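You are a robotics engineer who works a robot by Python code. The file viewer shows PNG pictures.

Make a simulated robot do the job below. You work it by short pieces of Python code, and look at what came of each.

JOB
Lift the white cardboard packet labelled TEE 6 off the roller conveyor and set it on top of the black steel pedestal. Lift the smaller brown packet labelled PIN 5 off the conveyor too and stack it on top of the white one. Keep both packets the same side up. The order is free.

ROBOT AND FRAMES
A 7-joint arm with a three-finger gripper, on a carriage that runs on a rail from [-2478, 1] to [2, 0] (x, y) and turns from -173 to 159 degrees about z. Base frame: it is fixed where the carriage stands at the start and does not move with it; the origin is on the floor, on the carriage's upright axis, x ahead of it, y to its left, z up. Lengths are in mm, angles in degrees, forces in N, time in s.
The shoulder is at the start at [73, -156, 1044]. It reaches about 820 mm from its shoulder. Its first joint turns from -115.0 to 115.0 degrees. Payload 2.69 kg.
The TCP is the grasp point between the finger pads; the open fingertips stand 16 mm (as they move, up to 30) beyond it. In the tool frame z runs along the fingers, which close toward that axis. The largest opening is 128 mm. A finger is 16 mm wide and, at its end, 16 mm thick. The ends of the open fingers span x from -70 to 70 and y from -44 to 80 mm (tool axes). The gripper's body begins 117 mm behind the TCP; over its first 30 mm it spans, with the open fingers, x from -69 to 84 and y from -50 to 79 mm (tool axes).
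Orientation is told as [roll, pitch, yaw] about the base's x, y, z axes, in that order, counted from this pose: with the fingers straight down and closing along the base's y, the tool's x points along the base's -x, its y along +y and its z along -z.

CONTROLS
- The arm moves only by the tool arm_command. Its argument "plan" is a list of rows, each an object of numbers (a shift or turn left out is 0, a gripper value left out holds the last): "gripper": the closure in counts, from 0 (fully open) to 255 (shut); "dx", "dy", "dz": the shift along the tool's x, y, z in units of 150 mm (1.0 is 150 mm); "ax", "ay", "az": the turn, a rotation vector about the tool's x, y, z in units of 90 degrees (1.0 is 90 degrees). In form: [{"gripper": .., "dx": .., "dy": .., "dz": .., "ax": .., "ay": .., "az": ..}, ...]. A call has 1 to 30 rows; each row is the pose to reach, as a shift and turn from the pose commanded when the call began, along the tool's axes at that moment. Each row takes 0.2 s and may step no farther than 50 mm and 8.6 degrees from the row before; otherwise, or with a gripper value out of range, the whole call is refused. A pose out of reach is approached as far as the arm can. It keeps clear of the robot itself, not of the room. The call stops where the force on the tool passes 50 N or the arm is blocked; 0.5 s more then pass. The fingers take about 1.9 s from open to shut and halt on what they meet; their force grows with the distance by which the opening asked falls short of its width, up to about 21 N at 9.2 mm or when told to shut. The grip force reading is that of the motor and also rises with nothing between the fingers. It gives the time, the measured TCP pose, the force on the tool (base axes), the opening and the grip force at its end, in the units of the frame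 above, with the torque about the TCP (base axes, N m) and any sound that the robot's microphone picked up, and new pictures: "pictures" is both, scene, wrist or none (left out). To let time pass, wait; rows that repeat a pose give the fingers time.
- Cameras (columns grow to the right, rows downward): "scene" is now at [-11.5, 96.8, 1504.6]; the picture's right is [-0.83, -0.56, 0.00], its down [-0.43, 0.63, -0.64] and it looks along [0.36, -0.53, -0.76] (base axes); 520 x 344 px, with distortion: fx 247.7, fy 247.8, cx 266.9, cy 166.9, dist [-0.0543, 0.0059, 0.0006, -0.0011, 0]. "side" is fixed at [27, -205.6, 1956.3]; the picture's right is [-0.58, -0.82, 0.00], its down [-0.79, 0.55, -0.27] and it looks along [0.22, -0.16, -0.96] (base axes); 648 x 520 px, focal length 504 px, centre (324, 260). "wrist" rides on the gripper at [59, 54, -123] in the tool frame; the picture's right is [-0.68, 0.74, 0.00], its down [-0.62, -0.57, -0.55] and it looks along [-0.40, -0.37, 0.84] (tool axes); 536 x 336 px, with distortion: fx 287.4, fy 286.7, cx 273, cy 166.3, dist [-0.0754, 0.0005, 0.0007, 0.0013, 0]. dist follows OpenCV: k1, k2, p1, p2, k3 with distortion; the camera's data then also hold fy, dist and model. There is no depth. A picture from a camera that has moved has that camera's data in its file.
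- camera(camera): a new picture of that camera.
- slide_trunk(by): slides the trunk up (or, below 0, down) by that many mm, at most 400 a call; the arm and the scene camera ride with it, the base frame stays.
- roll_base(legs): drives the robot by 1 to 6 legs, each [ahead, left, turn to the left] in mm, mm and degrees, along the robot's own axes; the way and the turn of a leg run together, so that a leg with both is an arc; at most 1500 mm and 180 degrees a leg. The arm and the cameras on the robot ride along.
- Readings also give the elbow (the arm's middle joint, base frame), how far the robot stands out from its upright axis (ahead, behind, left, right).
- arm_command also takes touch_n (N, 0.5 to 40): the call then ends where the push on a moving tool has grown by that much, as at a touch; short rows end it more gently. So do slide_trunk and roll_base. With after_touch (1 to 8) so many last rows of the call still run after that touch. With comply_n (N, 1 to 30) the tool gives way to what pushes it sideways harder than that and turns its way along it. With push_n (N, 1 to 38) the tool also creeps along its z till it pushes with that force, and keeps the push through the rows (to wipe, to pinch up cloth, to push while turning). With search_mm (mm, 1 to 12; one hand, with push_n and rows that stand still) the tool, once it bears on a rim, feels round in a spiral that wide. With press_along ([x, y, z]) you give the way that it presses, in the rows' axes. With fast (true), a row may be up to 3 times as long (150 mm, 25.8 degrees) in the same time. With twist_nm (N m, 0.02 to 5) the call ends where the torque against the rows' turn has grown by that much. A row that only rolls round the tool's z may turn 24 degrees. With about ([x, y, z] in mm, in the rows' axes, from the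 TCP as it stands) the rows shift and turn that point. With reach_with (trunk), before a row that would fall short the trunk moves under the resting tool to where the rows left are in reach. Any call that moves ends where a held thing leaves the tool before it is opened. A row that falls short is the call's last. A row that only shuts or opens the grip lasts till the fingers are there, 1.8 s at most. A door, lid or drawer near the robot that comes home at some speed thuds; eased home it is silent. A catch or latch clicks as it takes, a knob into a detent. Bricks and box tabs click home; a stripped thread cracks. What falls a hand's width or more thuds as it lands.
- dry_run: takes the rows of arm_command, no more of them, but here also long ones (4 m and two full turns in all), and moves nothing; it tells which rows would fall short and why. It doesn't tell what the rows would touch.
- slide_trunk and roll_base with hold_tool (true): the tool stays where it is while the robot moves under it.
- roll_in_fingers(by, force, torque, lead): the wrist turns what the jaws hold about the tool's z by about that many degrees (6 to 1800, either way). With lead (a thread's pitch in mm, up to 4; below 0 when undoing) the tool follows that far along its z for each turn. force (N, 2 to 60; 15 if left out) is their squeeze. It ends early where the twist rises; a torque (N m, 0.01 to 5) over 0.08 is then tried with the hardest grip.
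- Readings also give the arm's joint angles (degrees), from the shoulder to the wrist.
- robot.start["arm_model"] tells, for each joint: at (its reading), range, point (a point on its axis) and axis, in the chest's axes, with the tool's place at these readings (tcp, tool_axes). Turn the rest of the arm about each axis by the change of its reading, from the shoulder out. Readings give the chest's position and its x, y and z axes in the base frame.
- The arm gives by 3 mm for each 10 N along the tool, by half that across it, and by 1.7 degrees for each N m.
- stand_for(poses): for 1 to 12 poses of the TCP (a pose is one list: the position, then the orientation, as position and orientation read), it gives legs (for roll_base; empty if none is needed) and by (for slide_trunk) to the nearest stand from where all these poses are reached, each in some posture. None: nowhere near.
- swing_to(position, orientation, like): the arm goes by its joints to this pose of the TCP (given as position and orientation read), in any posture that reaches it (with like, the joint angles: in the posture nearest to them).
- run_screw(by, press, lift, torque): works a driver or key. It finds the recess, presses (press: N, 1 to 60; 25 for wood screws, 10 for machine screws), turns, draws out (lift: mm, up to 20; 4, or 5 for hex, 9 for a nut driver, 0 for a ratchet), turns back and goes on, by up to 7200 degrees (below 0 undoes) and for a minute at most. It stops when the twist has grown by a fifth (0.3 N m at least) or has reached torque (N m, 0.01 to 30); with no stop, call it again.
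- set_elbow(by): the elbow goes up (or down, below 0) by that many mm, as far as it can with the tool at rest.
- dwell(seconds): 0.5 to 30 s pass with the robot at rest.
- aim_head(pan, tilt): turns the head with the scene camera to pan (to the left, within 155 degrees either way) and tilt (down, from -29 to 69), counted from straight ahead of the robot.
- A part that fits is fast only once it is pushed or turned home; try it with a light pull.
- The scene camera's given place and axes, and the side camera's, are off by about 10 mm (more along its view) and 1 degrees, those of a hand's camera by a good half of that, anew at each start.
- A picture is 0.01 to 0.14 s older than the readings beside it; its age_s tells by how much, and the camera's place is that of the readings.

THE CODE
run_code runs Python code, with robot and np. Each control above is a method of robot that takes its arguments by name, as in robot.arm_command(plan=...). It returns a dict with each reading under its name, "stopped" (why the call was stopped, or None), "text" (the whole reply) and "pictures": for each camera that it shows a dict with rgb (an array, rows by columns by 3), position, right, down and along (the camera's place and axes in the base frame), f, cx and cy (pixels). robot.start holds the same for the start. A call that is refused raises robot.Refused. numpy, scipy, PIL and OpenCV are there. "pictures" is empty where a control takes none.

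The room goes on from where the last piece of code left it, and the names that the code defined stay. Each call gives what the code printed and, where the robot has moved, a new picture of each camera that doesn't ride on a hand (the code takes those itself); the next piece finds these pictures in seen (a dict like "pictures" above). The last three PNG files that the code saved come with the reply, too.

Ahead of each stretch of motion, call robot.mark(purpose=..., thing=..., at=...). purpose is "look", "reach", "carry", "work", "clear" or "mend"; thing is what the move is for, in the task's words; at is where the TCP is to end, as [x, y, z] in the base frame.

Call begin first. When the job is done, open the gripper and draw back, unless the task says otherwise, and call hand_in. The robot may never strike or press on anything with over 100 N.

Request:
begin()

```text
The code runs in /workdir/runs/start0.
t: 0.0
position: [181.2, -367.1, 1114.7]
orientation: [0.1, -0.1, 0.0]
wrist_force: [0.0, -0.1, 0.4]
ft_torque: [0.02, 0.0, 0.0]
width: 127.9
finger_force: 0.0
joint angles: [85.2, -22.1, -6.1, 94.9, -36.2, 111.2, -99.2]
elbow: [75.4, -161.2, 1353.4]
trunk travel left (down, up): [-681.0, 309.0]
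robot x, y, heading: [0.4, 0.0, -0.0]
stands out: [260.0, 2687.0, 234.0, 418.0]
chest position: [-1.0, 0.1, 1063.9]
chest axes: [[1.0, 0.0, 0.0], [0.0, 1.0, 0.0], [0.0, 0.0, 1.0]]
head pan, tilt: [-55.9, 49.9]
at 0 s; pictures: scene, side
```

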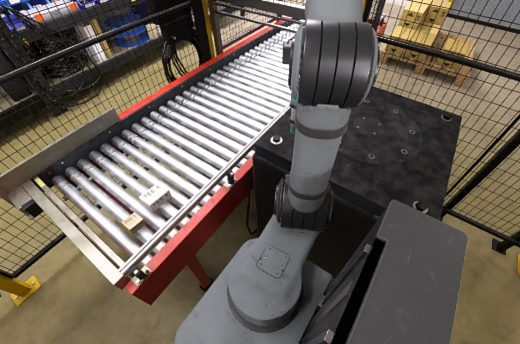

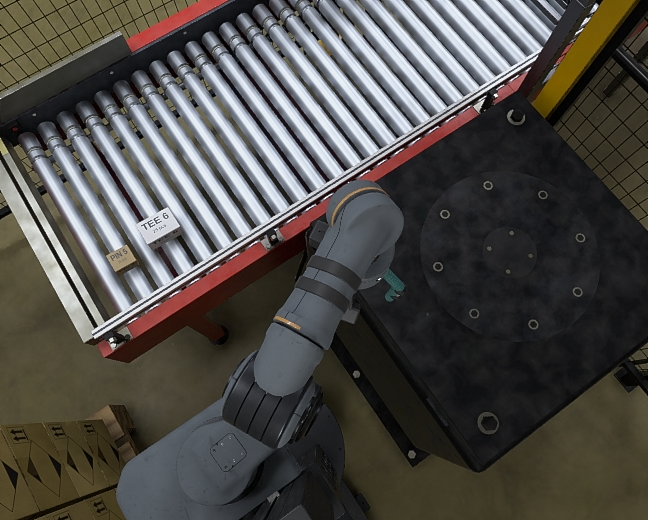

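```python
import cv2
from PIL import Image
S=robot.start
print(S.keys())
for k,v in S.items():
    if k not in('pictures','text'): print(k,v)
for n,p in S['pictures'].items():
    print(n,{k:(v if k!='rgb' else v.shape) for k,v in p.items()})
def save(rgb,name,box=None,s=2):
    im=Image.fromarray(rgb)
    if box: im=im.crop(box)
    im=im.resize((int(im.width*s),int(im.height*s)),Image.BICUBIC); im.save(name)
w=robot.camera(camera='wrist')
print(w['text'])
print({k:(v if k!='rgb' else v.shape) for k,v in w['pictures']['wrist'].items()})
save(S['pictures']['side']['rgb'],'a.png',(90,190,210,290),8)
save(S['pictures']['scene']['rgb'],'b.png',(100,160,200,250),10)
save(w['pictures']['wrist']['rgb'],'c.png')
```

```text
dict_keys(['stopped', 'text', 't', 'position', 'orientation', 'wrist_force', 'ft_torque', 'width', 'finger_force', 'joint angles', 'elbow', 'trunk travel left (down, up)', 'robot x, y, heading', 'stands out', 'chest position', 'chest axes', 'head pan, tilt', 'pictures', 'arm_model'])
stopped None
t 0.0
position [181.2, -367.1, 1114.7]
orientation [0.1, -0.1, 0.0]
wrist_force [0.0, -0.1, 0.4]
ft_torque [0.02, 0.0, 0.0]
width 127.9
finger_force 0.0
joint angles [85.2, -22.1, -6.1, 94.9, -36.2, 111.2, -99.2]
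elbow [75.4, -161.2, 1353.4]
trunk travel left (down, up) [-681.0, 309.0]
robot x, y, heading [0.4, 0.0, -0.0]
stands out [260.0, 2687.0, 234.0, 418.0]
chest position [-1.0, 0.1, 1063.9]
chest axes [[1.0, 0.0, 0.0], [0.0, 1.0, 0.0], [0.0, 0.0, 1.0]]
head pan, tilt [-55.9, 49.9]
arm_model {'at': [85.2, -22.1, -6.1, 94.9, -36.16, 111.2, -99.25], 'range': [[-112.0, 112.0], [-135.0, 135.0], [-18.0, 155.0], [2.0, 147.0], [-164.0, 164.0], [-164.0, 164.0], [-172.0, 172.0]], 'point': [[60.0, 0.0, -100.0], [73.1, -156.5, -20.0], [73.1, -156.5, 0.0], [75.1, -160.4, 289.3], [108.5, -226.2, 326.0], [180.2, -367.5, 329.3], [180.2, -367.5, 259.3]], 'axis': [[0.0, 0.0, -1.0], [0.0, 0.0, -1.0], [0.8918, 0.4525, 0.0], [0.8918, 0.4525, 0.0], [0.4524, -0.8916, 0.021], [0.8546, -0.1392, -0.5003], [-0.0002, -0.0001, -1.0]], 'slides': [False, False, False, False, False, False, False], 'tcp': [180.2, -367.6, 49.3], 'tool_axes': [[-1.0, 0.0, 0.0002], [0.0, 1.0, -0.0001], [-0.0002, -0.0001, -1.0]]}
scene {'position': array([ -11.5,   96.8, 1504.6]), 'right': array([-0.8282, -0.5604,  0.    ]), 'down': array([-0.4284,  0.6331, -0.6447]), 'along': array([ 0.3613, -0.5339, -0.7644]), 'f': 247.7, 'cx': 266.9, 'cy': 166.9, 'fy': 247.8, 'dist': array([-0.0543,  0.0059,  0.0006, -0.0011,  0.    ]), 'model': 'radial', 'age_s': 0.095, 'rgb': (344, 520, 3)}
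wrist {'position': array([ 121.1, -313.2, 1237.2]), 'right': array([0.6762, 0.7368, 0.0015]), 'down': array([ 0.6154, -0.5659,  0.5487]), 'along': array([ 0.4051, -0.3701, -0.836 ]), 'f': 287.4, 'cx': 273.0, 'cy': 166.3, 'fy': 286.7, 'dist': array([-0.0754,  0.0005,  0.0007,  0.0013,  0.    ]), 'model': 'radial', 'age_s': 0.098, 'rgb': (336, 536, 3)}
side {'position': array([  27. , -205.6, 1956.3]), 'right': array([-0.5756, -0.8177,  0.    ]), 'down': array([-0.7863,  0.5535, -0.2746]), 'along': array([ 0.2245, -0.1581, -0.9616]), 'f': 504.1, 'cx': 324.0, 'cy': 260.0, 'age_s': 0.091, 'rgb': (520, 648, 3)}
taken
{'position': array([ 121.1, -313.3, 1237.2]), 'right': array([0.676 , 0.7369, 0.0012]), 'down': array([ 0.6157, -0.5656,  0.5486]), 'along': array([ 0.4048, -0.3701, -0.8361]), 'f': 287.4, 'cx': 273.0, 'cy': 166.3, 'fy': 286.7, 'dist': array([-0.0754,  0.0005,  0.0007,  0.0013,  0.    ]), 'model': 'radial', 'age_s': 0.098, 'rgb': (336, 536, 3)}
at 0 s; pictures: a.png, b.png, c.png
```

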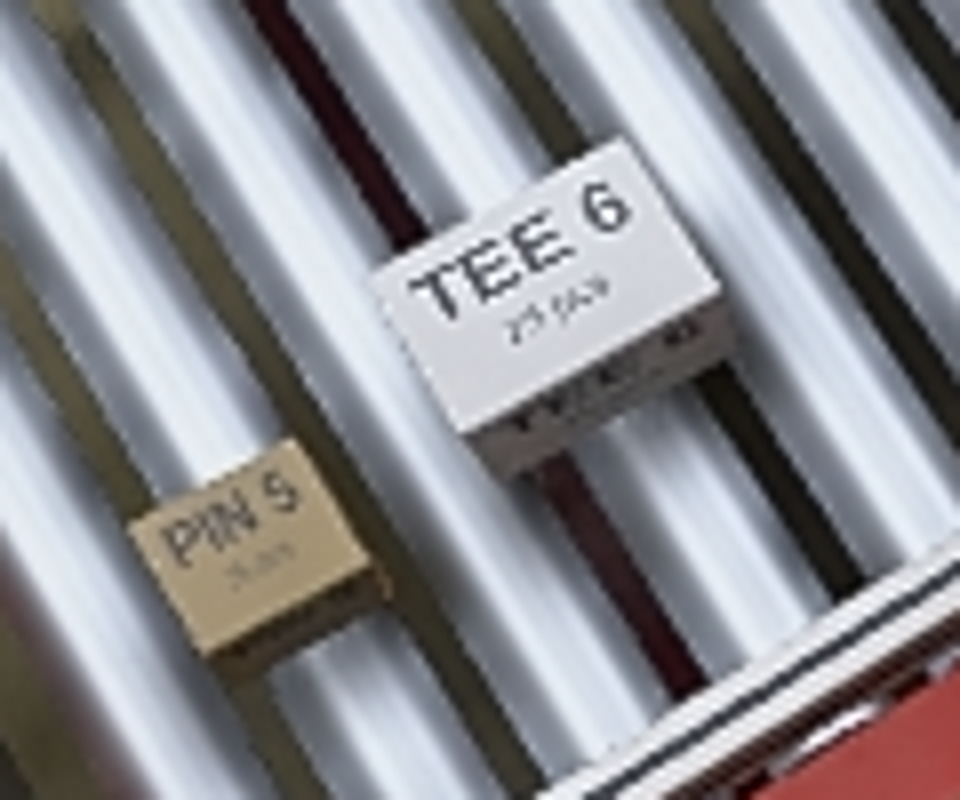

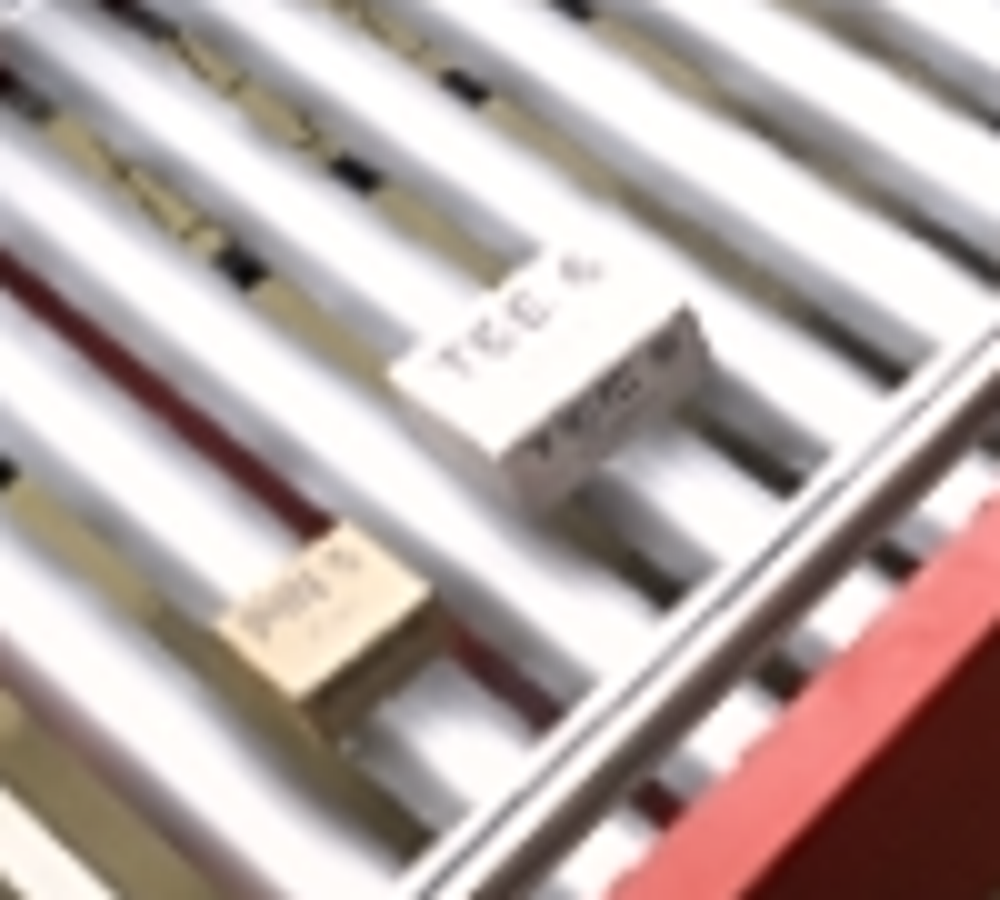

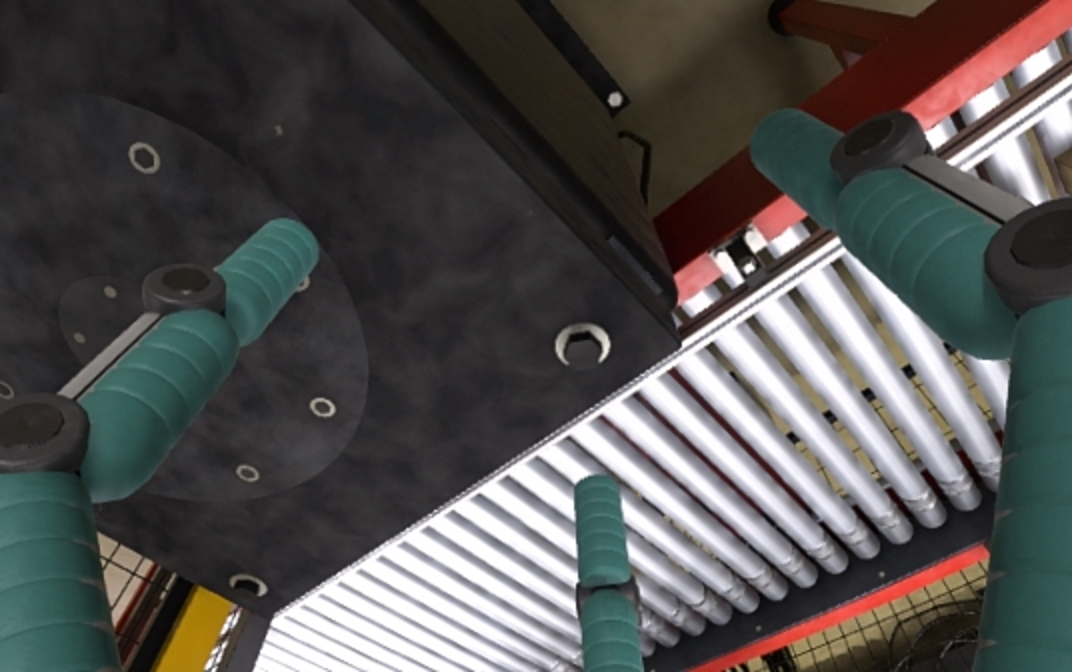

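```python
def ray(p,uv):
    K=np.array([[p['f'],0,p['cx']],[0,p.get('fy',p['f']),p['cy']],[0,0,1.]])
    d=np.array(p.get('dist',np.zeros(5)),float)
    n=cv2.undistortPointsIter(np.array([[uv]],float),K,d,None,None,(3,100,1e-9))[0,0]
    v=n[0]*p['right']+n[1]*p['down']+p['along']
    return np.array(p['position'],float),v/np.linalg.norm(v)
def proj(p,X):
    K=np.array([[p['f'],0,p['cx']],[0,p.get('fy',p['f']),p['cy']],[0,0,1.]])
    d=np.array(p.get('dist',np.zeros(5)),float)
    Xc=(np.atleast_2d(X)-p['position'])@np.array([p['right'],p['down'],p['along']]).T
    return cv2.projectPoints(Xc.astype(float),np.zeros(3),np.zeros(3),K,d)[0][:,0]
def tri(*obs):
    A=np.zeros((3,3));b=np.zeros(3);rs=[ray(p,uv) for p,uv in obs]
    for o,v in rs:
        M=np.eye(3)-np.outer(v,v);A+=M;b+=M@o
    X=np.linalg.solve(A,b)
    return X.round(1),[round(float(np.linalg.norm(np.cross(X-o,v))),1) for o,v in rs]
def onz(p,uv,z):
    o,v=ray(p,uv);return (o+v*(z-o[2])/v[2]).round(1)
sd=S['pictures']['side'];sc=S['pictures']['scene'];w0=w['pictures']['wrist']
fa=lambda x,y:(90+(x+.5)/8-.5,190+(y+.5)/8-.5)
fb=lambda x,y:(100+(x+.5)/10-.5,160+(y+.5)/10-.5)
pairs={'W_nl':((461,433),(497,457)),'W_nr':((722,289),(689,303)),'W_fl':((370,276),(387,373)),'B_nl':((203,658),(299,702)),'B_nr':((371,563),(432,588)),'B_fl':((129,524),(217,626)),'B_fr':((291,437),(345,521)),'Wb_nl':((499,484),(535,525)),'Wb_nr':((742,347),(715,368))}
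for k,(a,b) in pairs.items(): print(k,tri((sd,fa(*a)),(sc,fb(*b))))
save(sd['rgb'],'a.png',(300,60,648,520),2.6)
save(sc['rgb'],'b.png',(230,60,490,260),4)
save(sd['rgb'],'c.png',(0,100,400,420),3)
```

```text
W_nl (array([621.9, -57.8, 708.4]), [3.8, 3.8])
W_nr (array([ 622.5, -151.2,  697.6]), [5.4, 5.4])
W_fl (array([688.1, -59. , 707.1]), [5.1, 5.1])
B_nl (array([606. ,  48.3, 701.2]), [3.0, 3.0])
B_nr (array([606.1,  -9.9, 696.2]), [4.3, 4.3])
B_fl (array([662.1,  47. , 695.1]), [2.4, 2.4])
B_fr (array([660.4,  -9.3, 692.3]), [3.8, 3.8])
Wb_nl (array([619.4, -54.3, 665.2]), [3.7, 3.7])
Wb_nr (array([ 615.8, -145.1,  664.2]), [4.9, 4.9])
at 0 s; pictures: a.png, b.png, c.png
```

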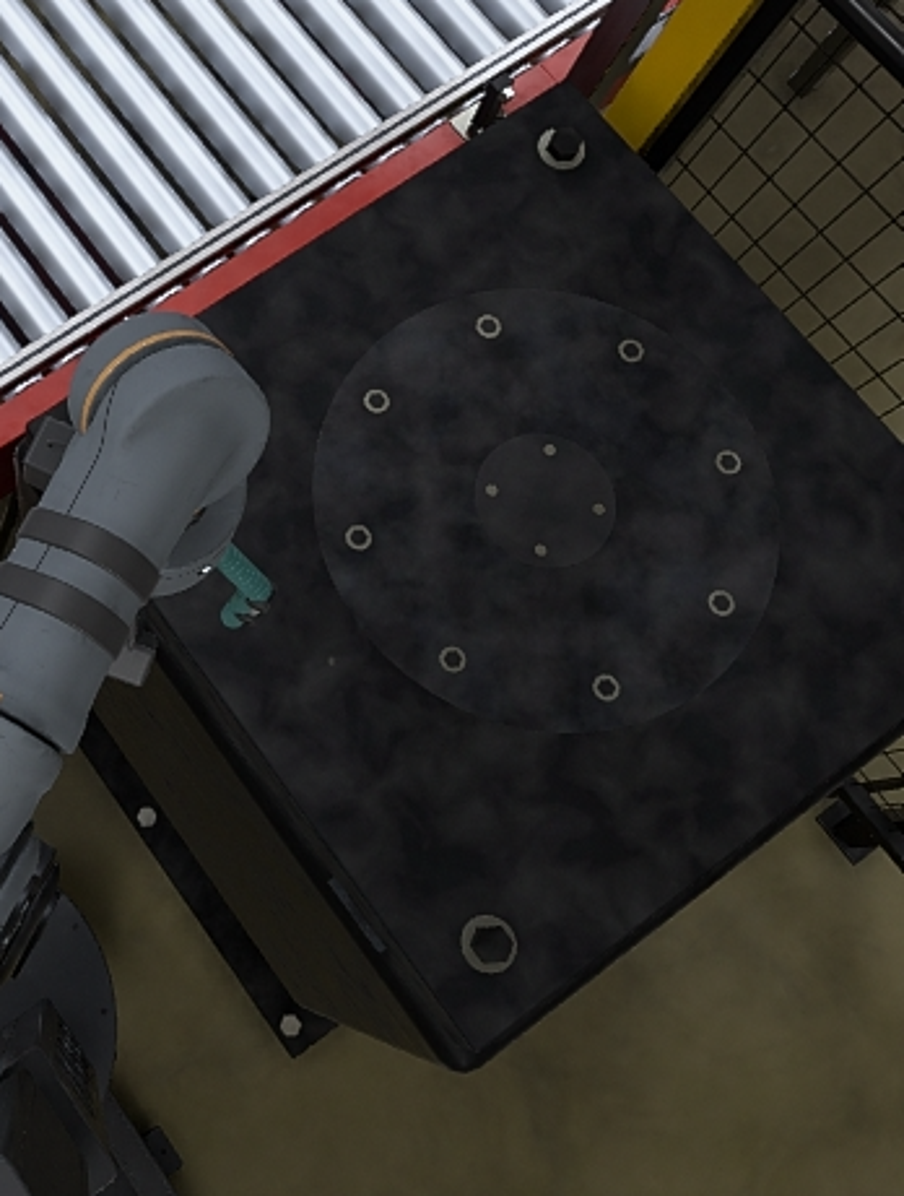

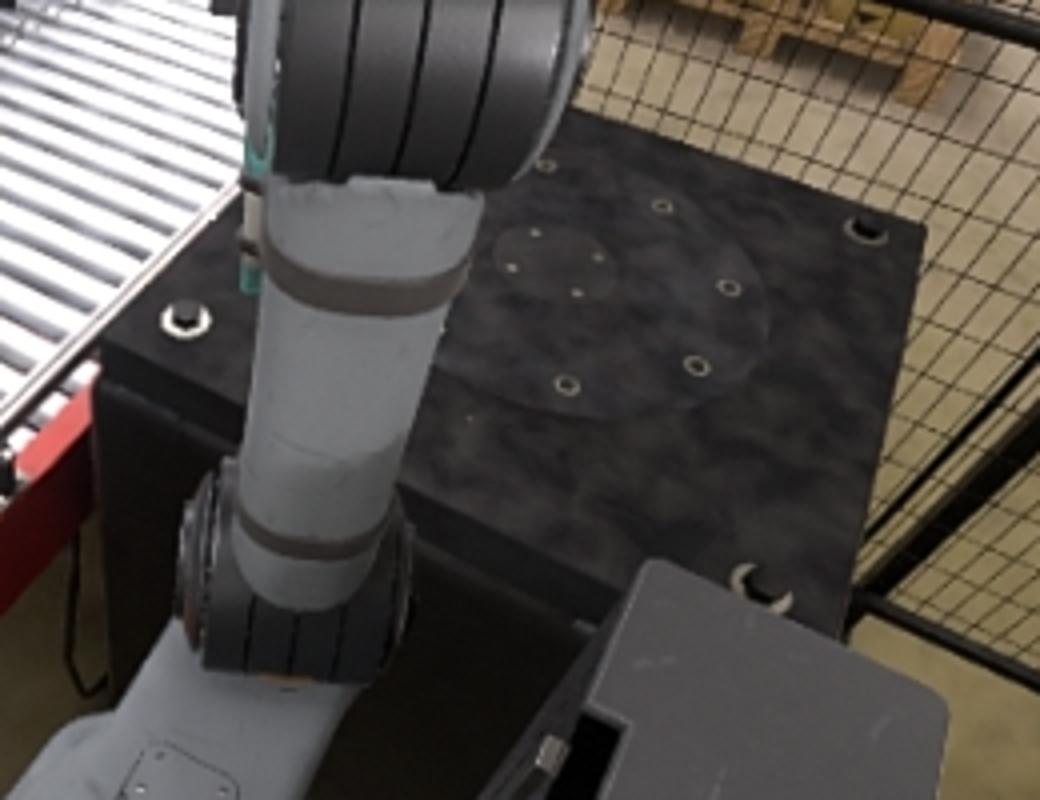

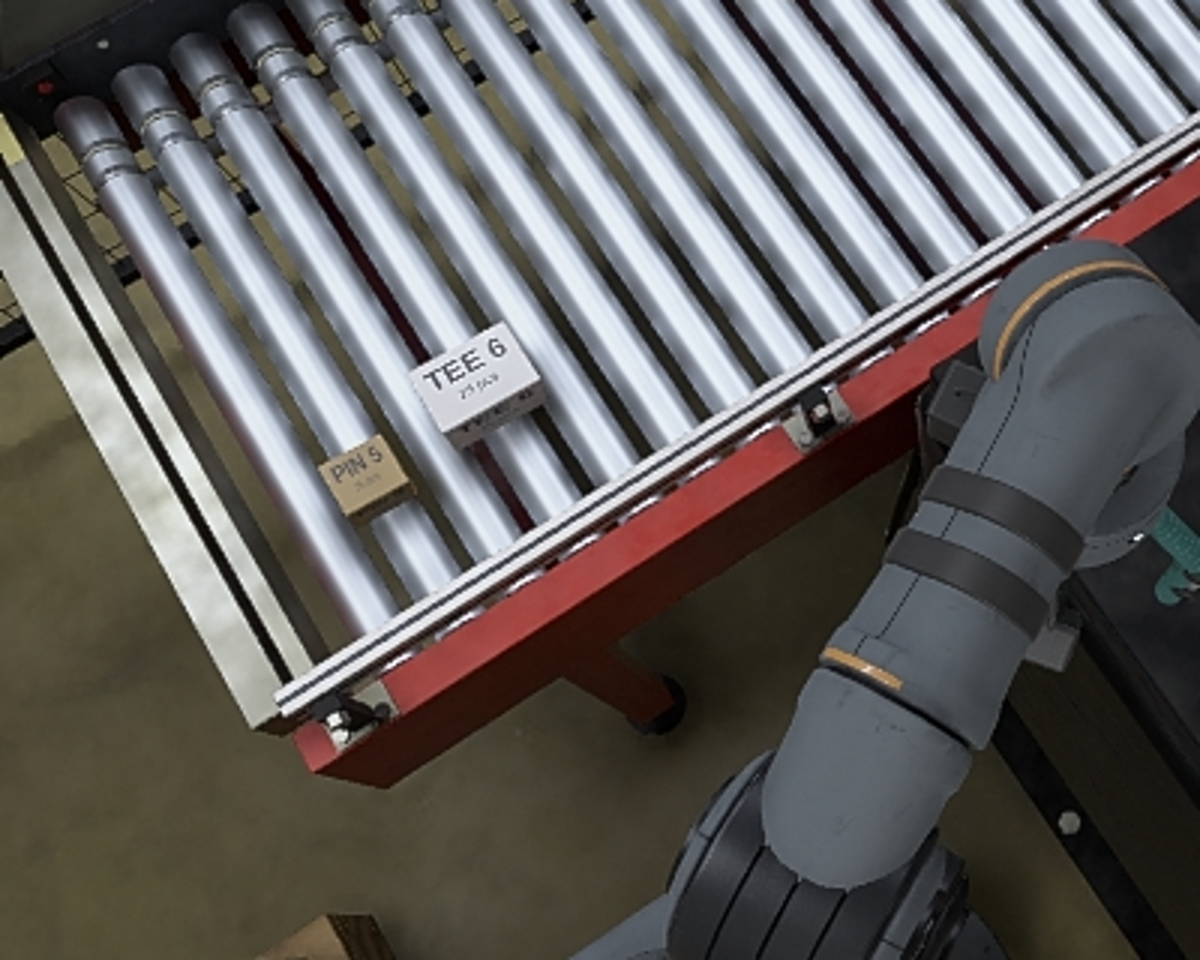

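```python
def Z(x0,y0,s): return lambda x,y:(x0+(x+.5)/s-.5,y0+(y+.5)/s-.5)
ga=Z(300,60,2.6);gb=Z(230,60,4);gw=Z(0,0,2);gc=Z(0,100,3)
OBS={'B':[('sd',ga(452,658)),('sc',gb(567,385)),('w0',gw(144,157))],
'C':[('sd',ga(606,687)),('sc',gb(697,366))],
'D':[('sd',ga(721,602)),('sc',gb(729,287))],
'E':[('sd',ga(728,462)),('sc',gb(662,206))],
'F':[('sd',ga(630,350)),('sc',gb(546,164))],
'G':[('sd',ga(488,326)),('w0',gw(247,473))],
'H':[('sd',ga(376,401)),('w0',gw(322,407))],
'spot':[('sd',ga(331,661)),('sc',gb(470,418)),('w0',gw(278,130))],
'd1':[('sd',ga(491,490)),('sc',gb(512,267))],
'd2':[('sd',ga(549,450)),('sc',gb(535,232))],
'd3':[('sd',ga(599,509)),('sc',gb(598,257)),('w0',gw(79,338))],
'd4':[('sd',ga(541,550)),('sc',gb(577,293)),('w0',gw(110,292))],
'wnf':[('sc',gb(185,321)),('w0',gw(582,345))],
'wff':[('sd',ga(561,149)),('w0',gw(248,586))],
'wnb':[('sd',ga(489,943)),('sc',gb(762,590))],
}
for k,(a,b) in pairs.items(): OBS[k]=[('sd',fa(*a)),('sc',fb(*b))]
CAM={'sd':sd,'sc':sc,'w0':w0}
for k,o in OBS.items(): print(k,tri(*[(CAM[c],uv) for c,uv in o]))
from scipy.optimize import least_squares
from scipy.spatial.transform import Rotation as Rot
def adj(p,x):
    q=dict(p);R=np.array([p['right'],p['down'],p['along']]).T
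    q['position']=p['position']+R@x[:3];R2=R@Rot.from_rotvec(np.radians(x[3:])).as_matrix()
    q['right'],q['down'],q['along']=R2.T;return q
def bundle(OBS,CAM,extra=None,sig=0.5):
    keys=list(OBS);X0=np.array([tri(*[(CAM[c],uv) for c,uv in OBS[k]])[0] for k in keys])
    gi=lambda c:0 if c.startswith('sd') else 1 if c.startswith('sc') else 2
    pri=np.array([[6,6,10,.6,.6,.6],[6,6,10,.6,.6,.6],[3.5,3.5,5,.35,.35,.35]])
    def f(x):
        cs={c:adj(p,x[6*gi(c):6*gi(c)+6]) for c,p in CAM.items()};X=x[18:].reshape(-1,3)
        r=list(x[:18]/pri.ravel())
        for k,P in zip(keys,X):
            for c,uv in OBS[k]: r+=list((proj(cs[c],P)[0]-uv)/sig)
        if extra: r+=list(extra(dict(zip(keys,X)),cs))
        return np.array(r)
    s=least_squares(f,np.r_[np.zeros(18),X0.ravel()],loss='soft_l1',f_scale=2)
    x=s.x
    return x[:18].reshape(3,6),dict(zip(keys,x[18:].reshape(-1,3))),{c:adj(p,x[6*gi(c):6*gi(c)+6]) for c,p in CAM.items()},s
def ex(P,cs):
    r=[]
    for g in (list('BCDEFGH'),['d1','d2','d3','d4'],['wnf','wff','wnb'],['W_nl','W_nr','W_fl'],['B_nl','B_nr','B_fl','B_fr']):
        z=np.array([P[k][2] for k in g]);r+=list((z-z.mean())/0.5)
    return r
dx,P,CS,s=bundle(OBS,CAM,ex)
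print(dx.round(2),s.cost)
for k,v in P.items(): print(k,v.round(1))
```

```text
B (array([   7.5, -580.2,  875.6]), [11.7, 7.2, 9.2])
C (array([ -85.9, -661.2,  891. ]), [8.5, 8.5])
D (array([ -86.5, -786.5,  890.9]), [9.5, 9.5])
E (array([   0.9, -874.6,  891.8]), [10.0, 10.0])
F (array([ 125.9, -875.3,  891.9]), [9.3, 9.3])
G (array([ 220.3, -809.1,  855.2]), [8.2, 8.2])
H (array([ 220.5, -676.8,  860.5]), [7.6, 7.6])
spot (array([  63.3, -493.7,  882.5]), [11.6, 4.9, 8.3])
d1 (array([  96.9, -692.1,  892.3]), [8.6, 8.6])
d2 (array([  96.3, -755.9,  892.4]), [9.1, 9.1])
d3 (array([  36.2, -768.1,  872.3]), [13.4, 9.7, 10.1])
d4 (array([  36.9, -701.8,  874.5]), [13.1, 9.0, 10.1])
wnf (array([ 321.5, -457.7,  885.3]), [3.8, 3.8])
wff (array([ 320.6, -981.5,  857.5]), [9.1, 9.1])
wnb (array([-184.1, -454.7,  892.2]), [7.4, 7.4])
W_nl (array([621.9, -57.8, 708.4]), [3.8, 3.8])
W_nr (array([ 622.5, -151.2,  697.6]), [5.4, 5.4])
W_fl (array([688.1, -59. , 707.1]), [5.1, 5.1])
B_nl (array([606. ,  48.3, 701.2]), [3.0, 3.0])
B_nr (array([606.1,  -9.9, 696.2]), [4.3, 4.3])
B_fl (array([662.1,  47. , 695.1]), [2.4, 2.4])
B_fr (array([660.4,  -9.3, 692.3]), [3.8, 3.8])
Wb_nl (array([619.4, -54.3, 665.2]), [3.7, 3.7])
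Wb_nr (array([ 615.8, -145.1,  664.2]), [4.9, 4.9])
[[-0.18 -2.93  2.15  0.45 -0.22 -0.43]
 [-1.19  5.24  3.06 -0.32  0.03  0.29]
 [-0.82  0.65 -2.44 -0.12 -0.15 -0.03]] 5.891855710406707
B [   8.7 -591.2  856.8]
C [ -83.5 -682.2  856.8]
D [ -84.  -811.8  856.8]
E [   6.5 -903.7  856.8]
F [ 136.4 -904.4  856.8]
G [ 227.9 -813.7  856.8]
H [ 228.8 -684.2  856.8]
spot [  66.1 -505.3  858.7]
d1 [ 105.7 -714.7  857.3]
d2 [ 105.1 -780.9  857.3]
d3 [  38.9 -781.1  857.3]
d4 [  39.4 -715.   857.3]
wnf [ 332.3 -470.4  858.7]
wff [ 329.7 -987.9  858.7]
wnb [-185.4 -468.8  858.7]
W_nl [651.5 -56.4 666.3]
W_nr [ 646.  -153.2  666.2]
W_fl [719.2 -57.7 666.3]
B_nl [635.5  53.9 657.6]
B_nr [632.7  -7.2 657.6]
B_fl [690.4  52.2 657.6]
B_fr [686.9  -6.5 657.6]
Wb_nl [647.7 -52.9 624.1]
Wb_nr [ 644.2 -147.2  622.7]
at 0 s; pictures: none, as the robot has not moved
```

```python
R0=np.diag([-1.,1,-1])
def Rof(o): return Rot.from_euler('xyz',o,degrees=True).as_matrix()@R0
cur=dict(S)
def rows_for(pts,ori=None,grip=None,vmax=42,start=None,nmin=3,blend=40,gspan=(0,1)):
    st=start or cur
    p0=np.array(st['position'],float);Ra=Rof(st['orientation'])
    W=[p0]+[np.array(p,float) for p in pts]
    path=[W[0]]
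    for i in range(1,len(W)-1):
        a,b,c=W[i-1:i+2];la=np.linalg.norm(b-a);lc=np.linalg.norm(c-b)
        q0=b+(a-b)/la*min(blend,la*.5);q1=b+(c-b)/lc*min(blend,lc*.5)
        for t in np.linspace(0,1,15): path.append((1-t)**2*q0+2*t*(1-t)*b+t*t*q1)
    path.append(W[-1]);path=np.array(path)
    L=np.r_[0,np.cumsum(np.linalg.norm(np.diff(path,axis=0),axis=1))]
    rv=Rot.from_matrix(Ra.T@Rof(ori)).as_rotvec(degrees=True) if ori is not None else np.zeros(3)
    for n in range(nmin,31):
        k=np.arange(n)+.5;ramp=min(3.,n/2);v=np.sin(np.pi/2*np.minimum(1,np.minimum(k,n-k)/ramp));v/=v.sum()
        if v.max()*L[-1]<=vmax and v.max()*np.linalg.norm(rv)<=7.5: break
    rows=[]
    for u in np.cumsum(v):
        p=np.array([np.interp(u*L[-1],L,path[:,j]) for j in range(3)])
        d=Ra.T@(p-p0)/150;a=rv*u/90
        r=dict(dx=d[0],dy=d[1],dz=d[2],ax=a[0],ay=a[1],az=a[2]);r={k:float(x) for k,x in r.items()}
        if grip is not None and u>=gspan[0]: r['gripper']=grip
        rows.append(r)
    return rows
def run(rows,**kw):
    global cur
    r=robot.arm_command(plan=rows,**kw);cur=r;print(r['text']);return r
print(robot.dry_run(plan=rows_for([[590,-140,850],[683,-98,740],[683,-98,640]],[0,0,-2]))['text'])
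print(robot.stand_for(poses=[[683,-98,640,0,0,-2],[683,-98,800,0,0,-2],[662,22,640,0,0,-2],[662,22,800,0,0,-2],[240,-530,880,0,0,0],[240,-530,1020,0,0,0]])['text'])
for uv in [(315,480),(400,690),(560,732),(778,520),(520,289),(350,365)]:
    q=onz(CS['sd'],ga(*uv),857);print(q,np.hypot(q[0]-72.3,q[1]+748))
for uv in [(470,1062),(570,83),(160,620)]: print(onz(CS['sd'],ga(*uv),857))
print(onz(CS['w0'],gw(680,345),857),onz(CS['w0'],gw(352,0),857))
```

```text
every row is in reach
legs: None
by: None
[ 200.9 -593.3  857. ] 201.1716928397234
[  13.2 -538.1  857. ] 218.06150508514793
[ -90.1 -625.6  857. ] 203.36056648229516
[ -58.  -902.8  857. ] 202.33914599009256
[ 239.9 -861.8  857. ] 202.583809817073
[ 269.5 -686.4  857. ] 206.59719262371402
[-244.9 -400.1  857. ]
[  380.4 -1043.9   857. ]
[ 176.7 -407.3  857. ]
[ 386.9 -412.5  857. ] [  52.4 -408.9  857. ]
at 0 s; pictures: scene, side
```

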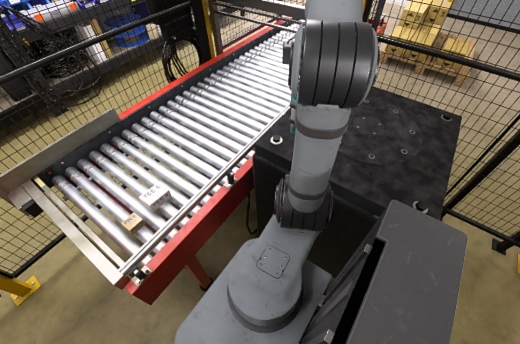

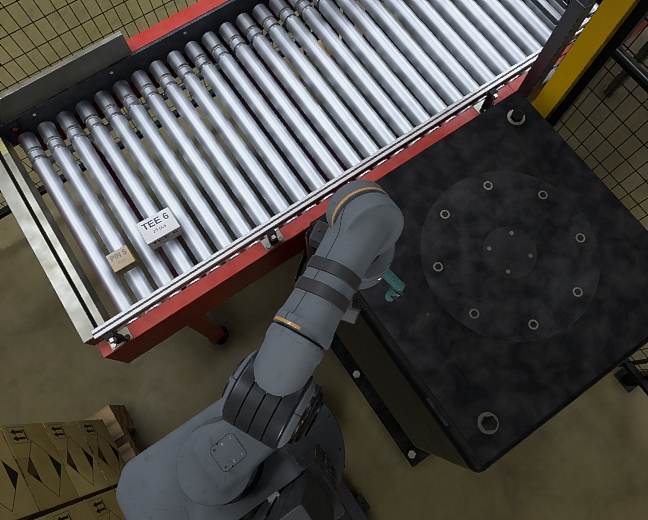

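```python
for p in [[683,-98,640,0,0,-2],[683,-98,800,0,0,-2],[662,22,630,0,0,-2],[662,22,800,0,0,-2],[240,-530,880,0,0,0],[240,-530,1020,0,0,0]]:
    print(p,robot.stand_for(poses=[p])['text'].replace('\n',' '),'|',robot.dry_run(plan=rows_for([p[:3]],p[3:]))['text'])
print(robot.dry_run(plan=rows_for([[683,-98,740],[683,-98,640],[683,-98,760],[480,-280,980],[240,-520,980],[240,-520,880]],[0,0,-2]))['text'])
```

```text
[683, -98, 640, 0, 0, -2] legs: None by: None | every row is in reach
[683, -98, 800, 0, 0, -2] legs: None by: None | every row is in reach
[662, 22, 630, 0, 0, -2] legs: [[0.0, 0.0, 60.0]] by: -100.0 | every row is in reach
[662, 22, 800, 0, 0, -2] legs: [[0.0, 0.0, 60.0]] by: 0.0 | every row is in reach
[240, -530, 880, 0, 0, 0] legs: [] by: 0.0 | every row is in reach
[240, -530, 1020, 0, 0, 0] legs: [] by: 100.0 | every row is in reach
every row is in reach
at 0 s; pictures: scene, side
```

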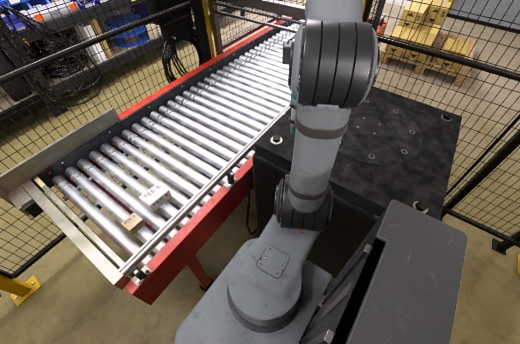

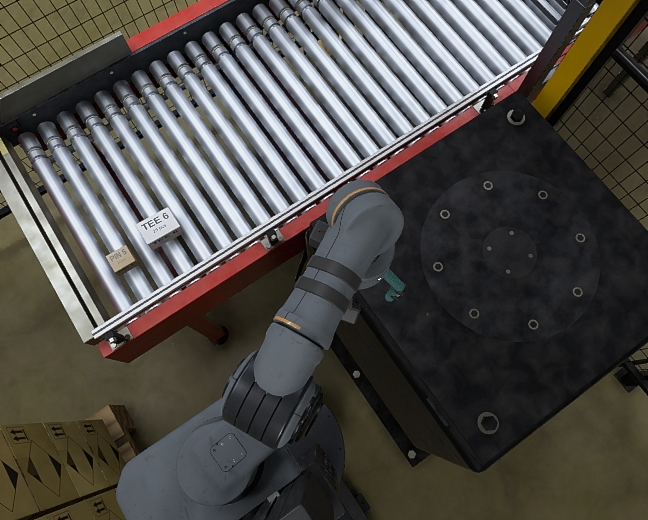

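```python
robot.mark(purpose='reach',thing='white packet TEE 6',at=[683,-98,655])
r1=run(rows_for([[625,-118,825]],[0,0,-2],grip=35),pictures='wrist')
w1=robot.camera(camera='wrist')['pictures']['wrist']
save(w1['rgb'],'c.png')
print(proj(w1,np.array([P[k] for k in pairs])).round(1))
```

```text
t: 4.1
position: [621.3, -119.1, 822.0]
orientation: [-0.1, 0.4, -2.0]
wrist_force: [-0.1, -0.1, -0.3]
ft_torque: [0.04, 0.02, 0.02]
width: 110.0
finger_force: 0.0
joint angles: [26.1, -19.4, 46.4, 87.1, -14.6, 54.6, -19.0]
elbow: [431.5, -97.3, 1239.6]
joints allow a turn about the tool's z of: [200.0, -150.0]
trunk travel left (down, up): [-681.0, 309.0]
robot x, y, heading: [0.3, 0.0, -0.0]
stands out: [694.0, 2687.0, 233.0, 219.0]
chest position: [-1.2, -0.0, 1063.9]
chest axes: [[1.0, 0.0, 0.0002], [0.0, 1.0, 0.0001], [-0.0002, -0.0001, 1.0]]
head pan, tilt: [-55.9, 49.9]
[[ 3.418e+02  5.610e+01]
 [ 2.651e+02  1.184e+02]
 [ 3.808e+02  1.058e+02]
 [ 4.298e+02 -4.980e+01]
 [ 3.703e+02 -1.000e-01]
 [ 4.588e+02  3.600e+00]
 [ 4.034e+02  4.500e+01]
 [ 3.341e+02  4.240e+01]
 [ 2.686e+02  9.900e+01]]
at 4 s; pictures: scene, side, c.png
```

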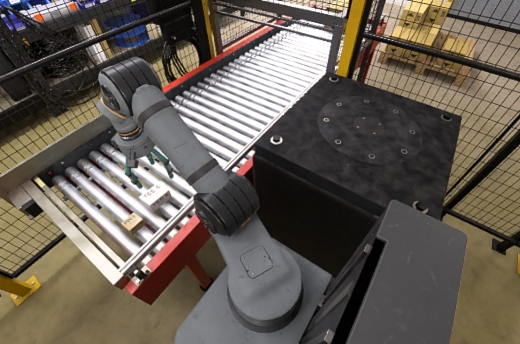

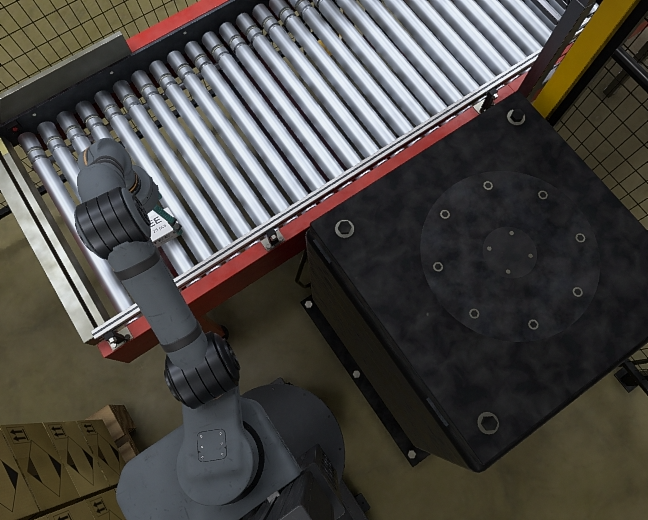

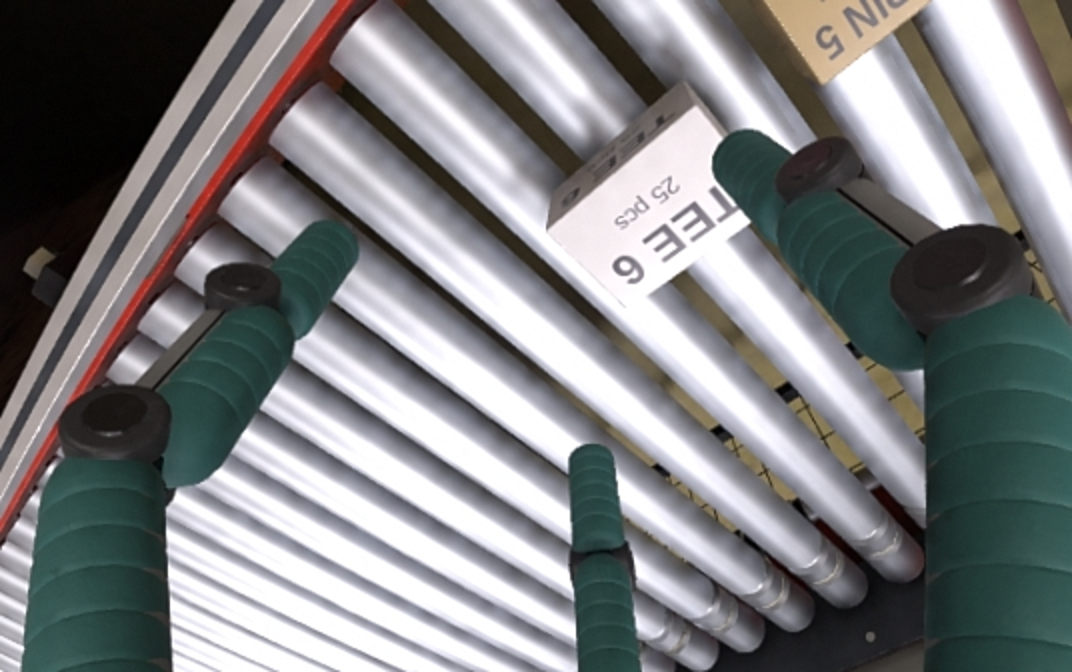

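```python
def avg(cam,n=4):
    ps=[robot.camera(camera=cam)['pictures'][cam] for i in range(n)]
    q=dict(ps[-1]);q['rgb']=np.mean([p['rgb'] for p in ps],axis=0).round().astype(np.uint8);return q
w1=avg('wrist');sc1=avg('scene');sd1=avg('side')
save(w1['rgb'],'a.png',(260,30,390,165),7)
save(w1['rgb'],'b.png',(360,0,480,60),7)
save(sc1['rgb'],'c.png',(100,130,200,240),9)
```

```text
at 5 s; pictures: a.png, b.png, c.png
```

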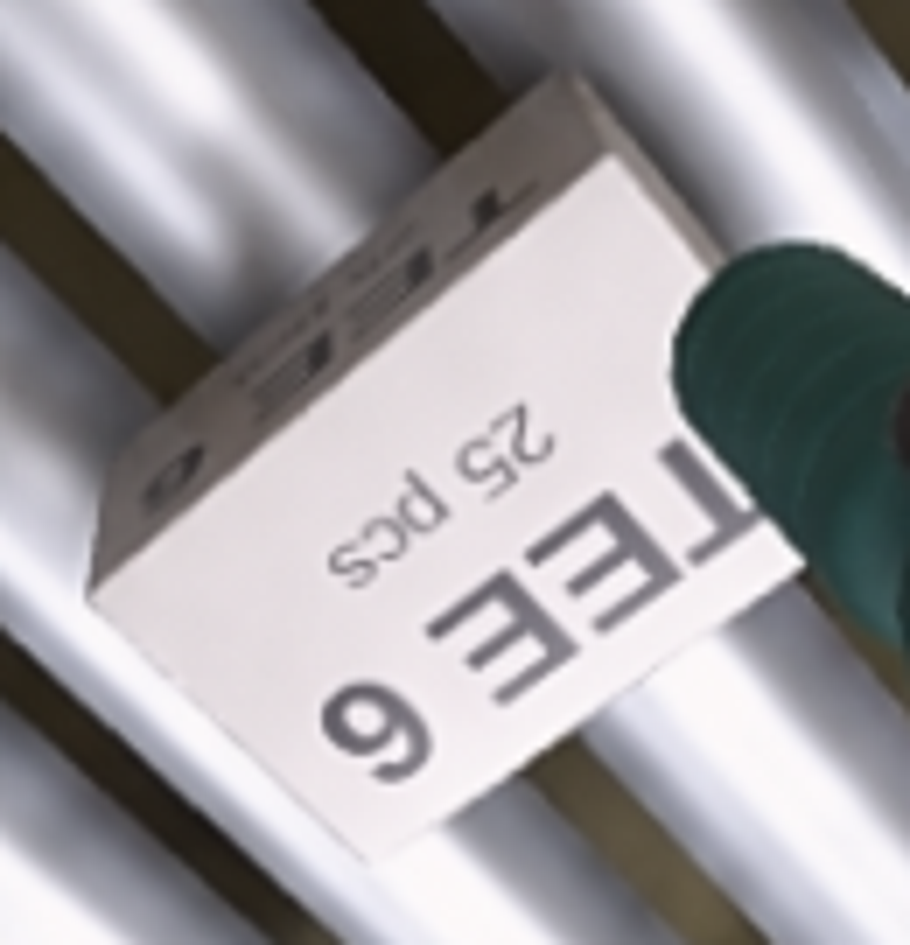

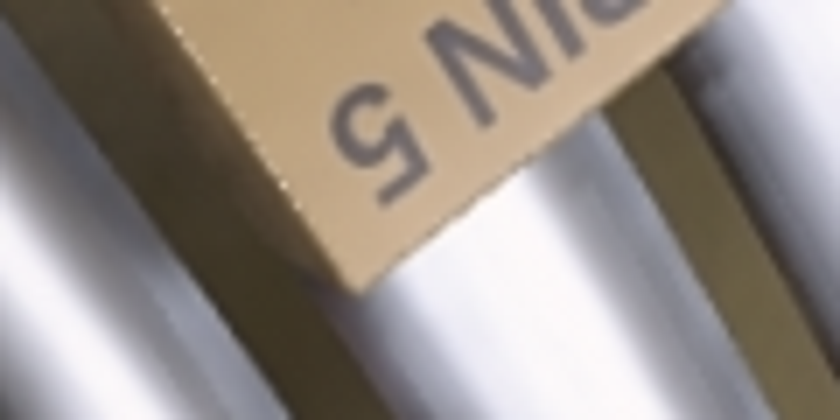

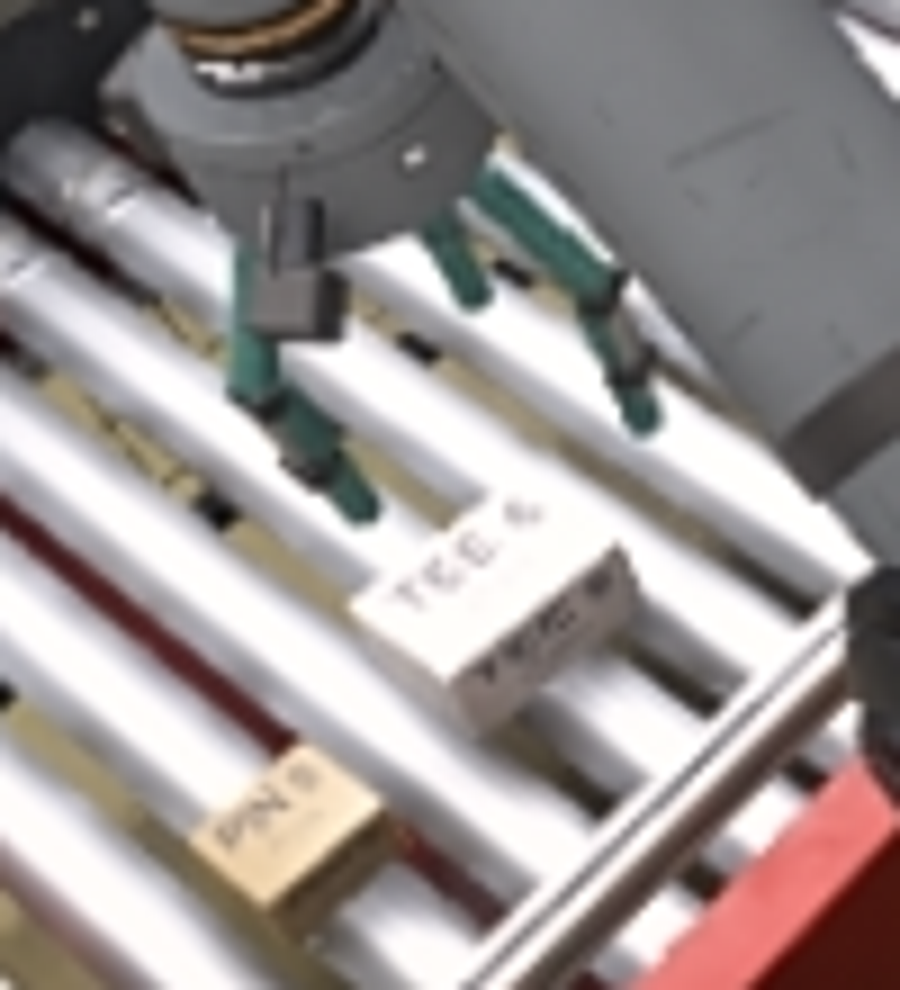

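```python
h1=Z(260,30,7);h2=Z(360,0,7)
CAM['w1']=w1
OBS['W_nl'].append(('w1',h1(611,152)));OBS['W_nr'].append(('w1',h1(88,600)))
OBS['W_fr']=[('w1',h1(372,866)),('sd',fa(622,137))]
OBS['Wb_nl'].append(('w1',h1(570,68)));OBS['Wb_nr'].append(('w1',h1(112,452)))
OBS['B_fr'].append(('w1',h2(360,296)))
def ex(P,cs):
    r=[]
    for g in (list('BCDEFGH'),['d1','d2','d3','d4'],['wnf','wff','wnb'],['W_nl','W_nr','W_fl','W_fr'],['B_nl','B_nr','B_fl','B_fr'],['Wb_nl','Wb_nr']):
        z=np.array([P[k][2] for k in g]);r+=list((z-z.mean())/0.3)
    for b in 'WB':
        r+=list((P[b+'_nl']+P[b+'_fr']-P[b+'_nr']-P[b+'_fl'])/0.3)
        u=P[b+'_nl']-P[b+'_nr'];v=P[b+'_fr']-P[b+'_nr'];r.append(u@v/np.linalg.norm(u)/0.3)
    for k in('nl','nr'): r+=list((P['W_'+k]-P['Wb_'+k])[:2]/0.3)
    return r
dx,P,CS,s=bundle(OBS,CAM,ex)
print(dx.round(2),s.cost)
for k,v in P.items(): print(k,v.round(1))
def boxinfo(b):
    c=np.mean([P[b+'_'+k] for k in('nl','nr','fl','fr')],axis=0);u=P[b+'_nl']-P[b+'_nr'];v=P[b+'_fr']-P[b+'_nr']
    print(b,c.round(1),np.linalg.norm(u).round(1),np.linalg.norm(v).round(1),'yaw',np.degrees(np.arctan2(-u[0],u[1])).round(1))
boxinfo('W');boxinfo('B')
def tips(rd,ext):
    r=rd['width']/2+8;R=Rof(rd['orientation'])
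    return np.array([np.array(rd['position'])+R@np.array([r*np.cos(a),r*np.sin(a),ext-8]) for a in np.radians([90,210,330])])
def overlay(p,rd,exts,name,s=2):
    im=cv2.resize(p['rgb'],None,fx=s,fy=s,interpolation=cv2.INTER_CUBIC)
    for e,col in zip(exts,[(255,0,0),(255,255,0),(0,0,255)]):
        for T in tips(rd,e):
            v=T-p['position'];v/=np.linalg.norm(v);a=np.cross(v,[1,0,0]);a/=np.linalg.norm(a);b=np.cross(v,a)
            uv=proj(p,np.array([T+8*(a*np.cos(t)+b*np.sin(t)) for t in np.linspace(0,6.283,40)]))
            cv2.polylines(im,[((uv+.5)*s-.5).round().astype(np.int32)],True,col,1)
    Image.fromarray(im).save(name)
overlay(CS['w0'],S,[16],'a.png');overlay(CS['w1'],r1,[16,22,28],'b.png')
```

```text
[[-2.98 -3.19 -6.43  0.54 -0.01 -1.13]
 [ 0.38  4.81 -0.47 -0.32 -0.06 -0.28]
 [-1.02  0.51  0.88 -0.38 -0.34 -0.79]] 50.13072838947189
B [  10.  -599.9  854.2]
C [ -82.9 -693.7  854.2]
D [ -82.2 -825.4  854.2]
E [  10.6 -917.8  854.2]
F [ 142.2 -916.8  854.2]
G [ 233.8 -823.7  854.2]
H [ 233.1 -691.7  854.2]
spot [  67.1 -512.7  855.1]
d1 [ 109.  -724.1  855.1]
d2 [ 109.2 -791.4  855.1]
d3 [  42.1 -792.5  855.1]
d4 [  42.  -725.3  855.1]
wnf [ 333.3 -473.2  857.5]
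wff [ 338.5 -998.7  857.6]
wnb [-187.8 -477.7  857.6]
W_nl [650.1 -52.8 664.2]
W_nr [ 647.2 -148.3  664.2]
W_fl [716.5 -54.7 664.2]
B_nl [632.9  57.  652.9]
B_nr [632.3  -2.9 652.8]
B_fl [688.2  56.5 652.8]
B_fr [687.6  -3.3 652.8]
Wb_nl [650.2 -52.  611. ]
Wb_nr [ 647.2 -147.6  610.8]
W_fr [ 713.5 -150.2  664.1]
W [ 681.9 -101.5  664.2] 95.5 66.4 yaw -1.8
B [660.3  26.8 652.8] 59.8 55.3 yaw -0.6
at 5 s; pictures: a.png, b.png
```

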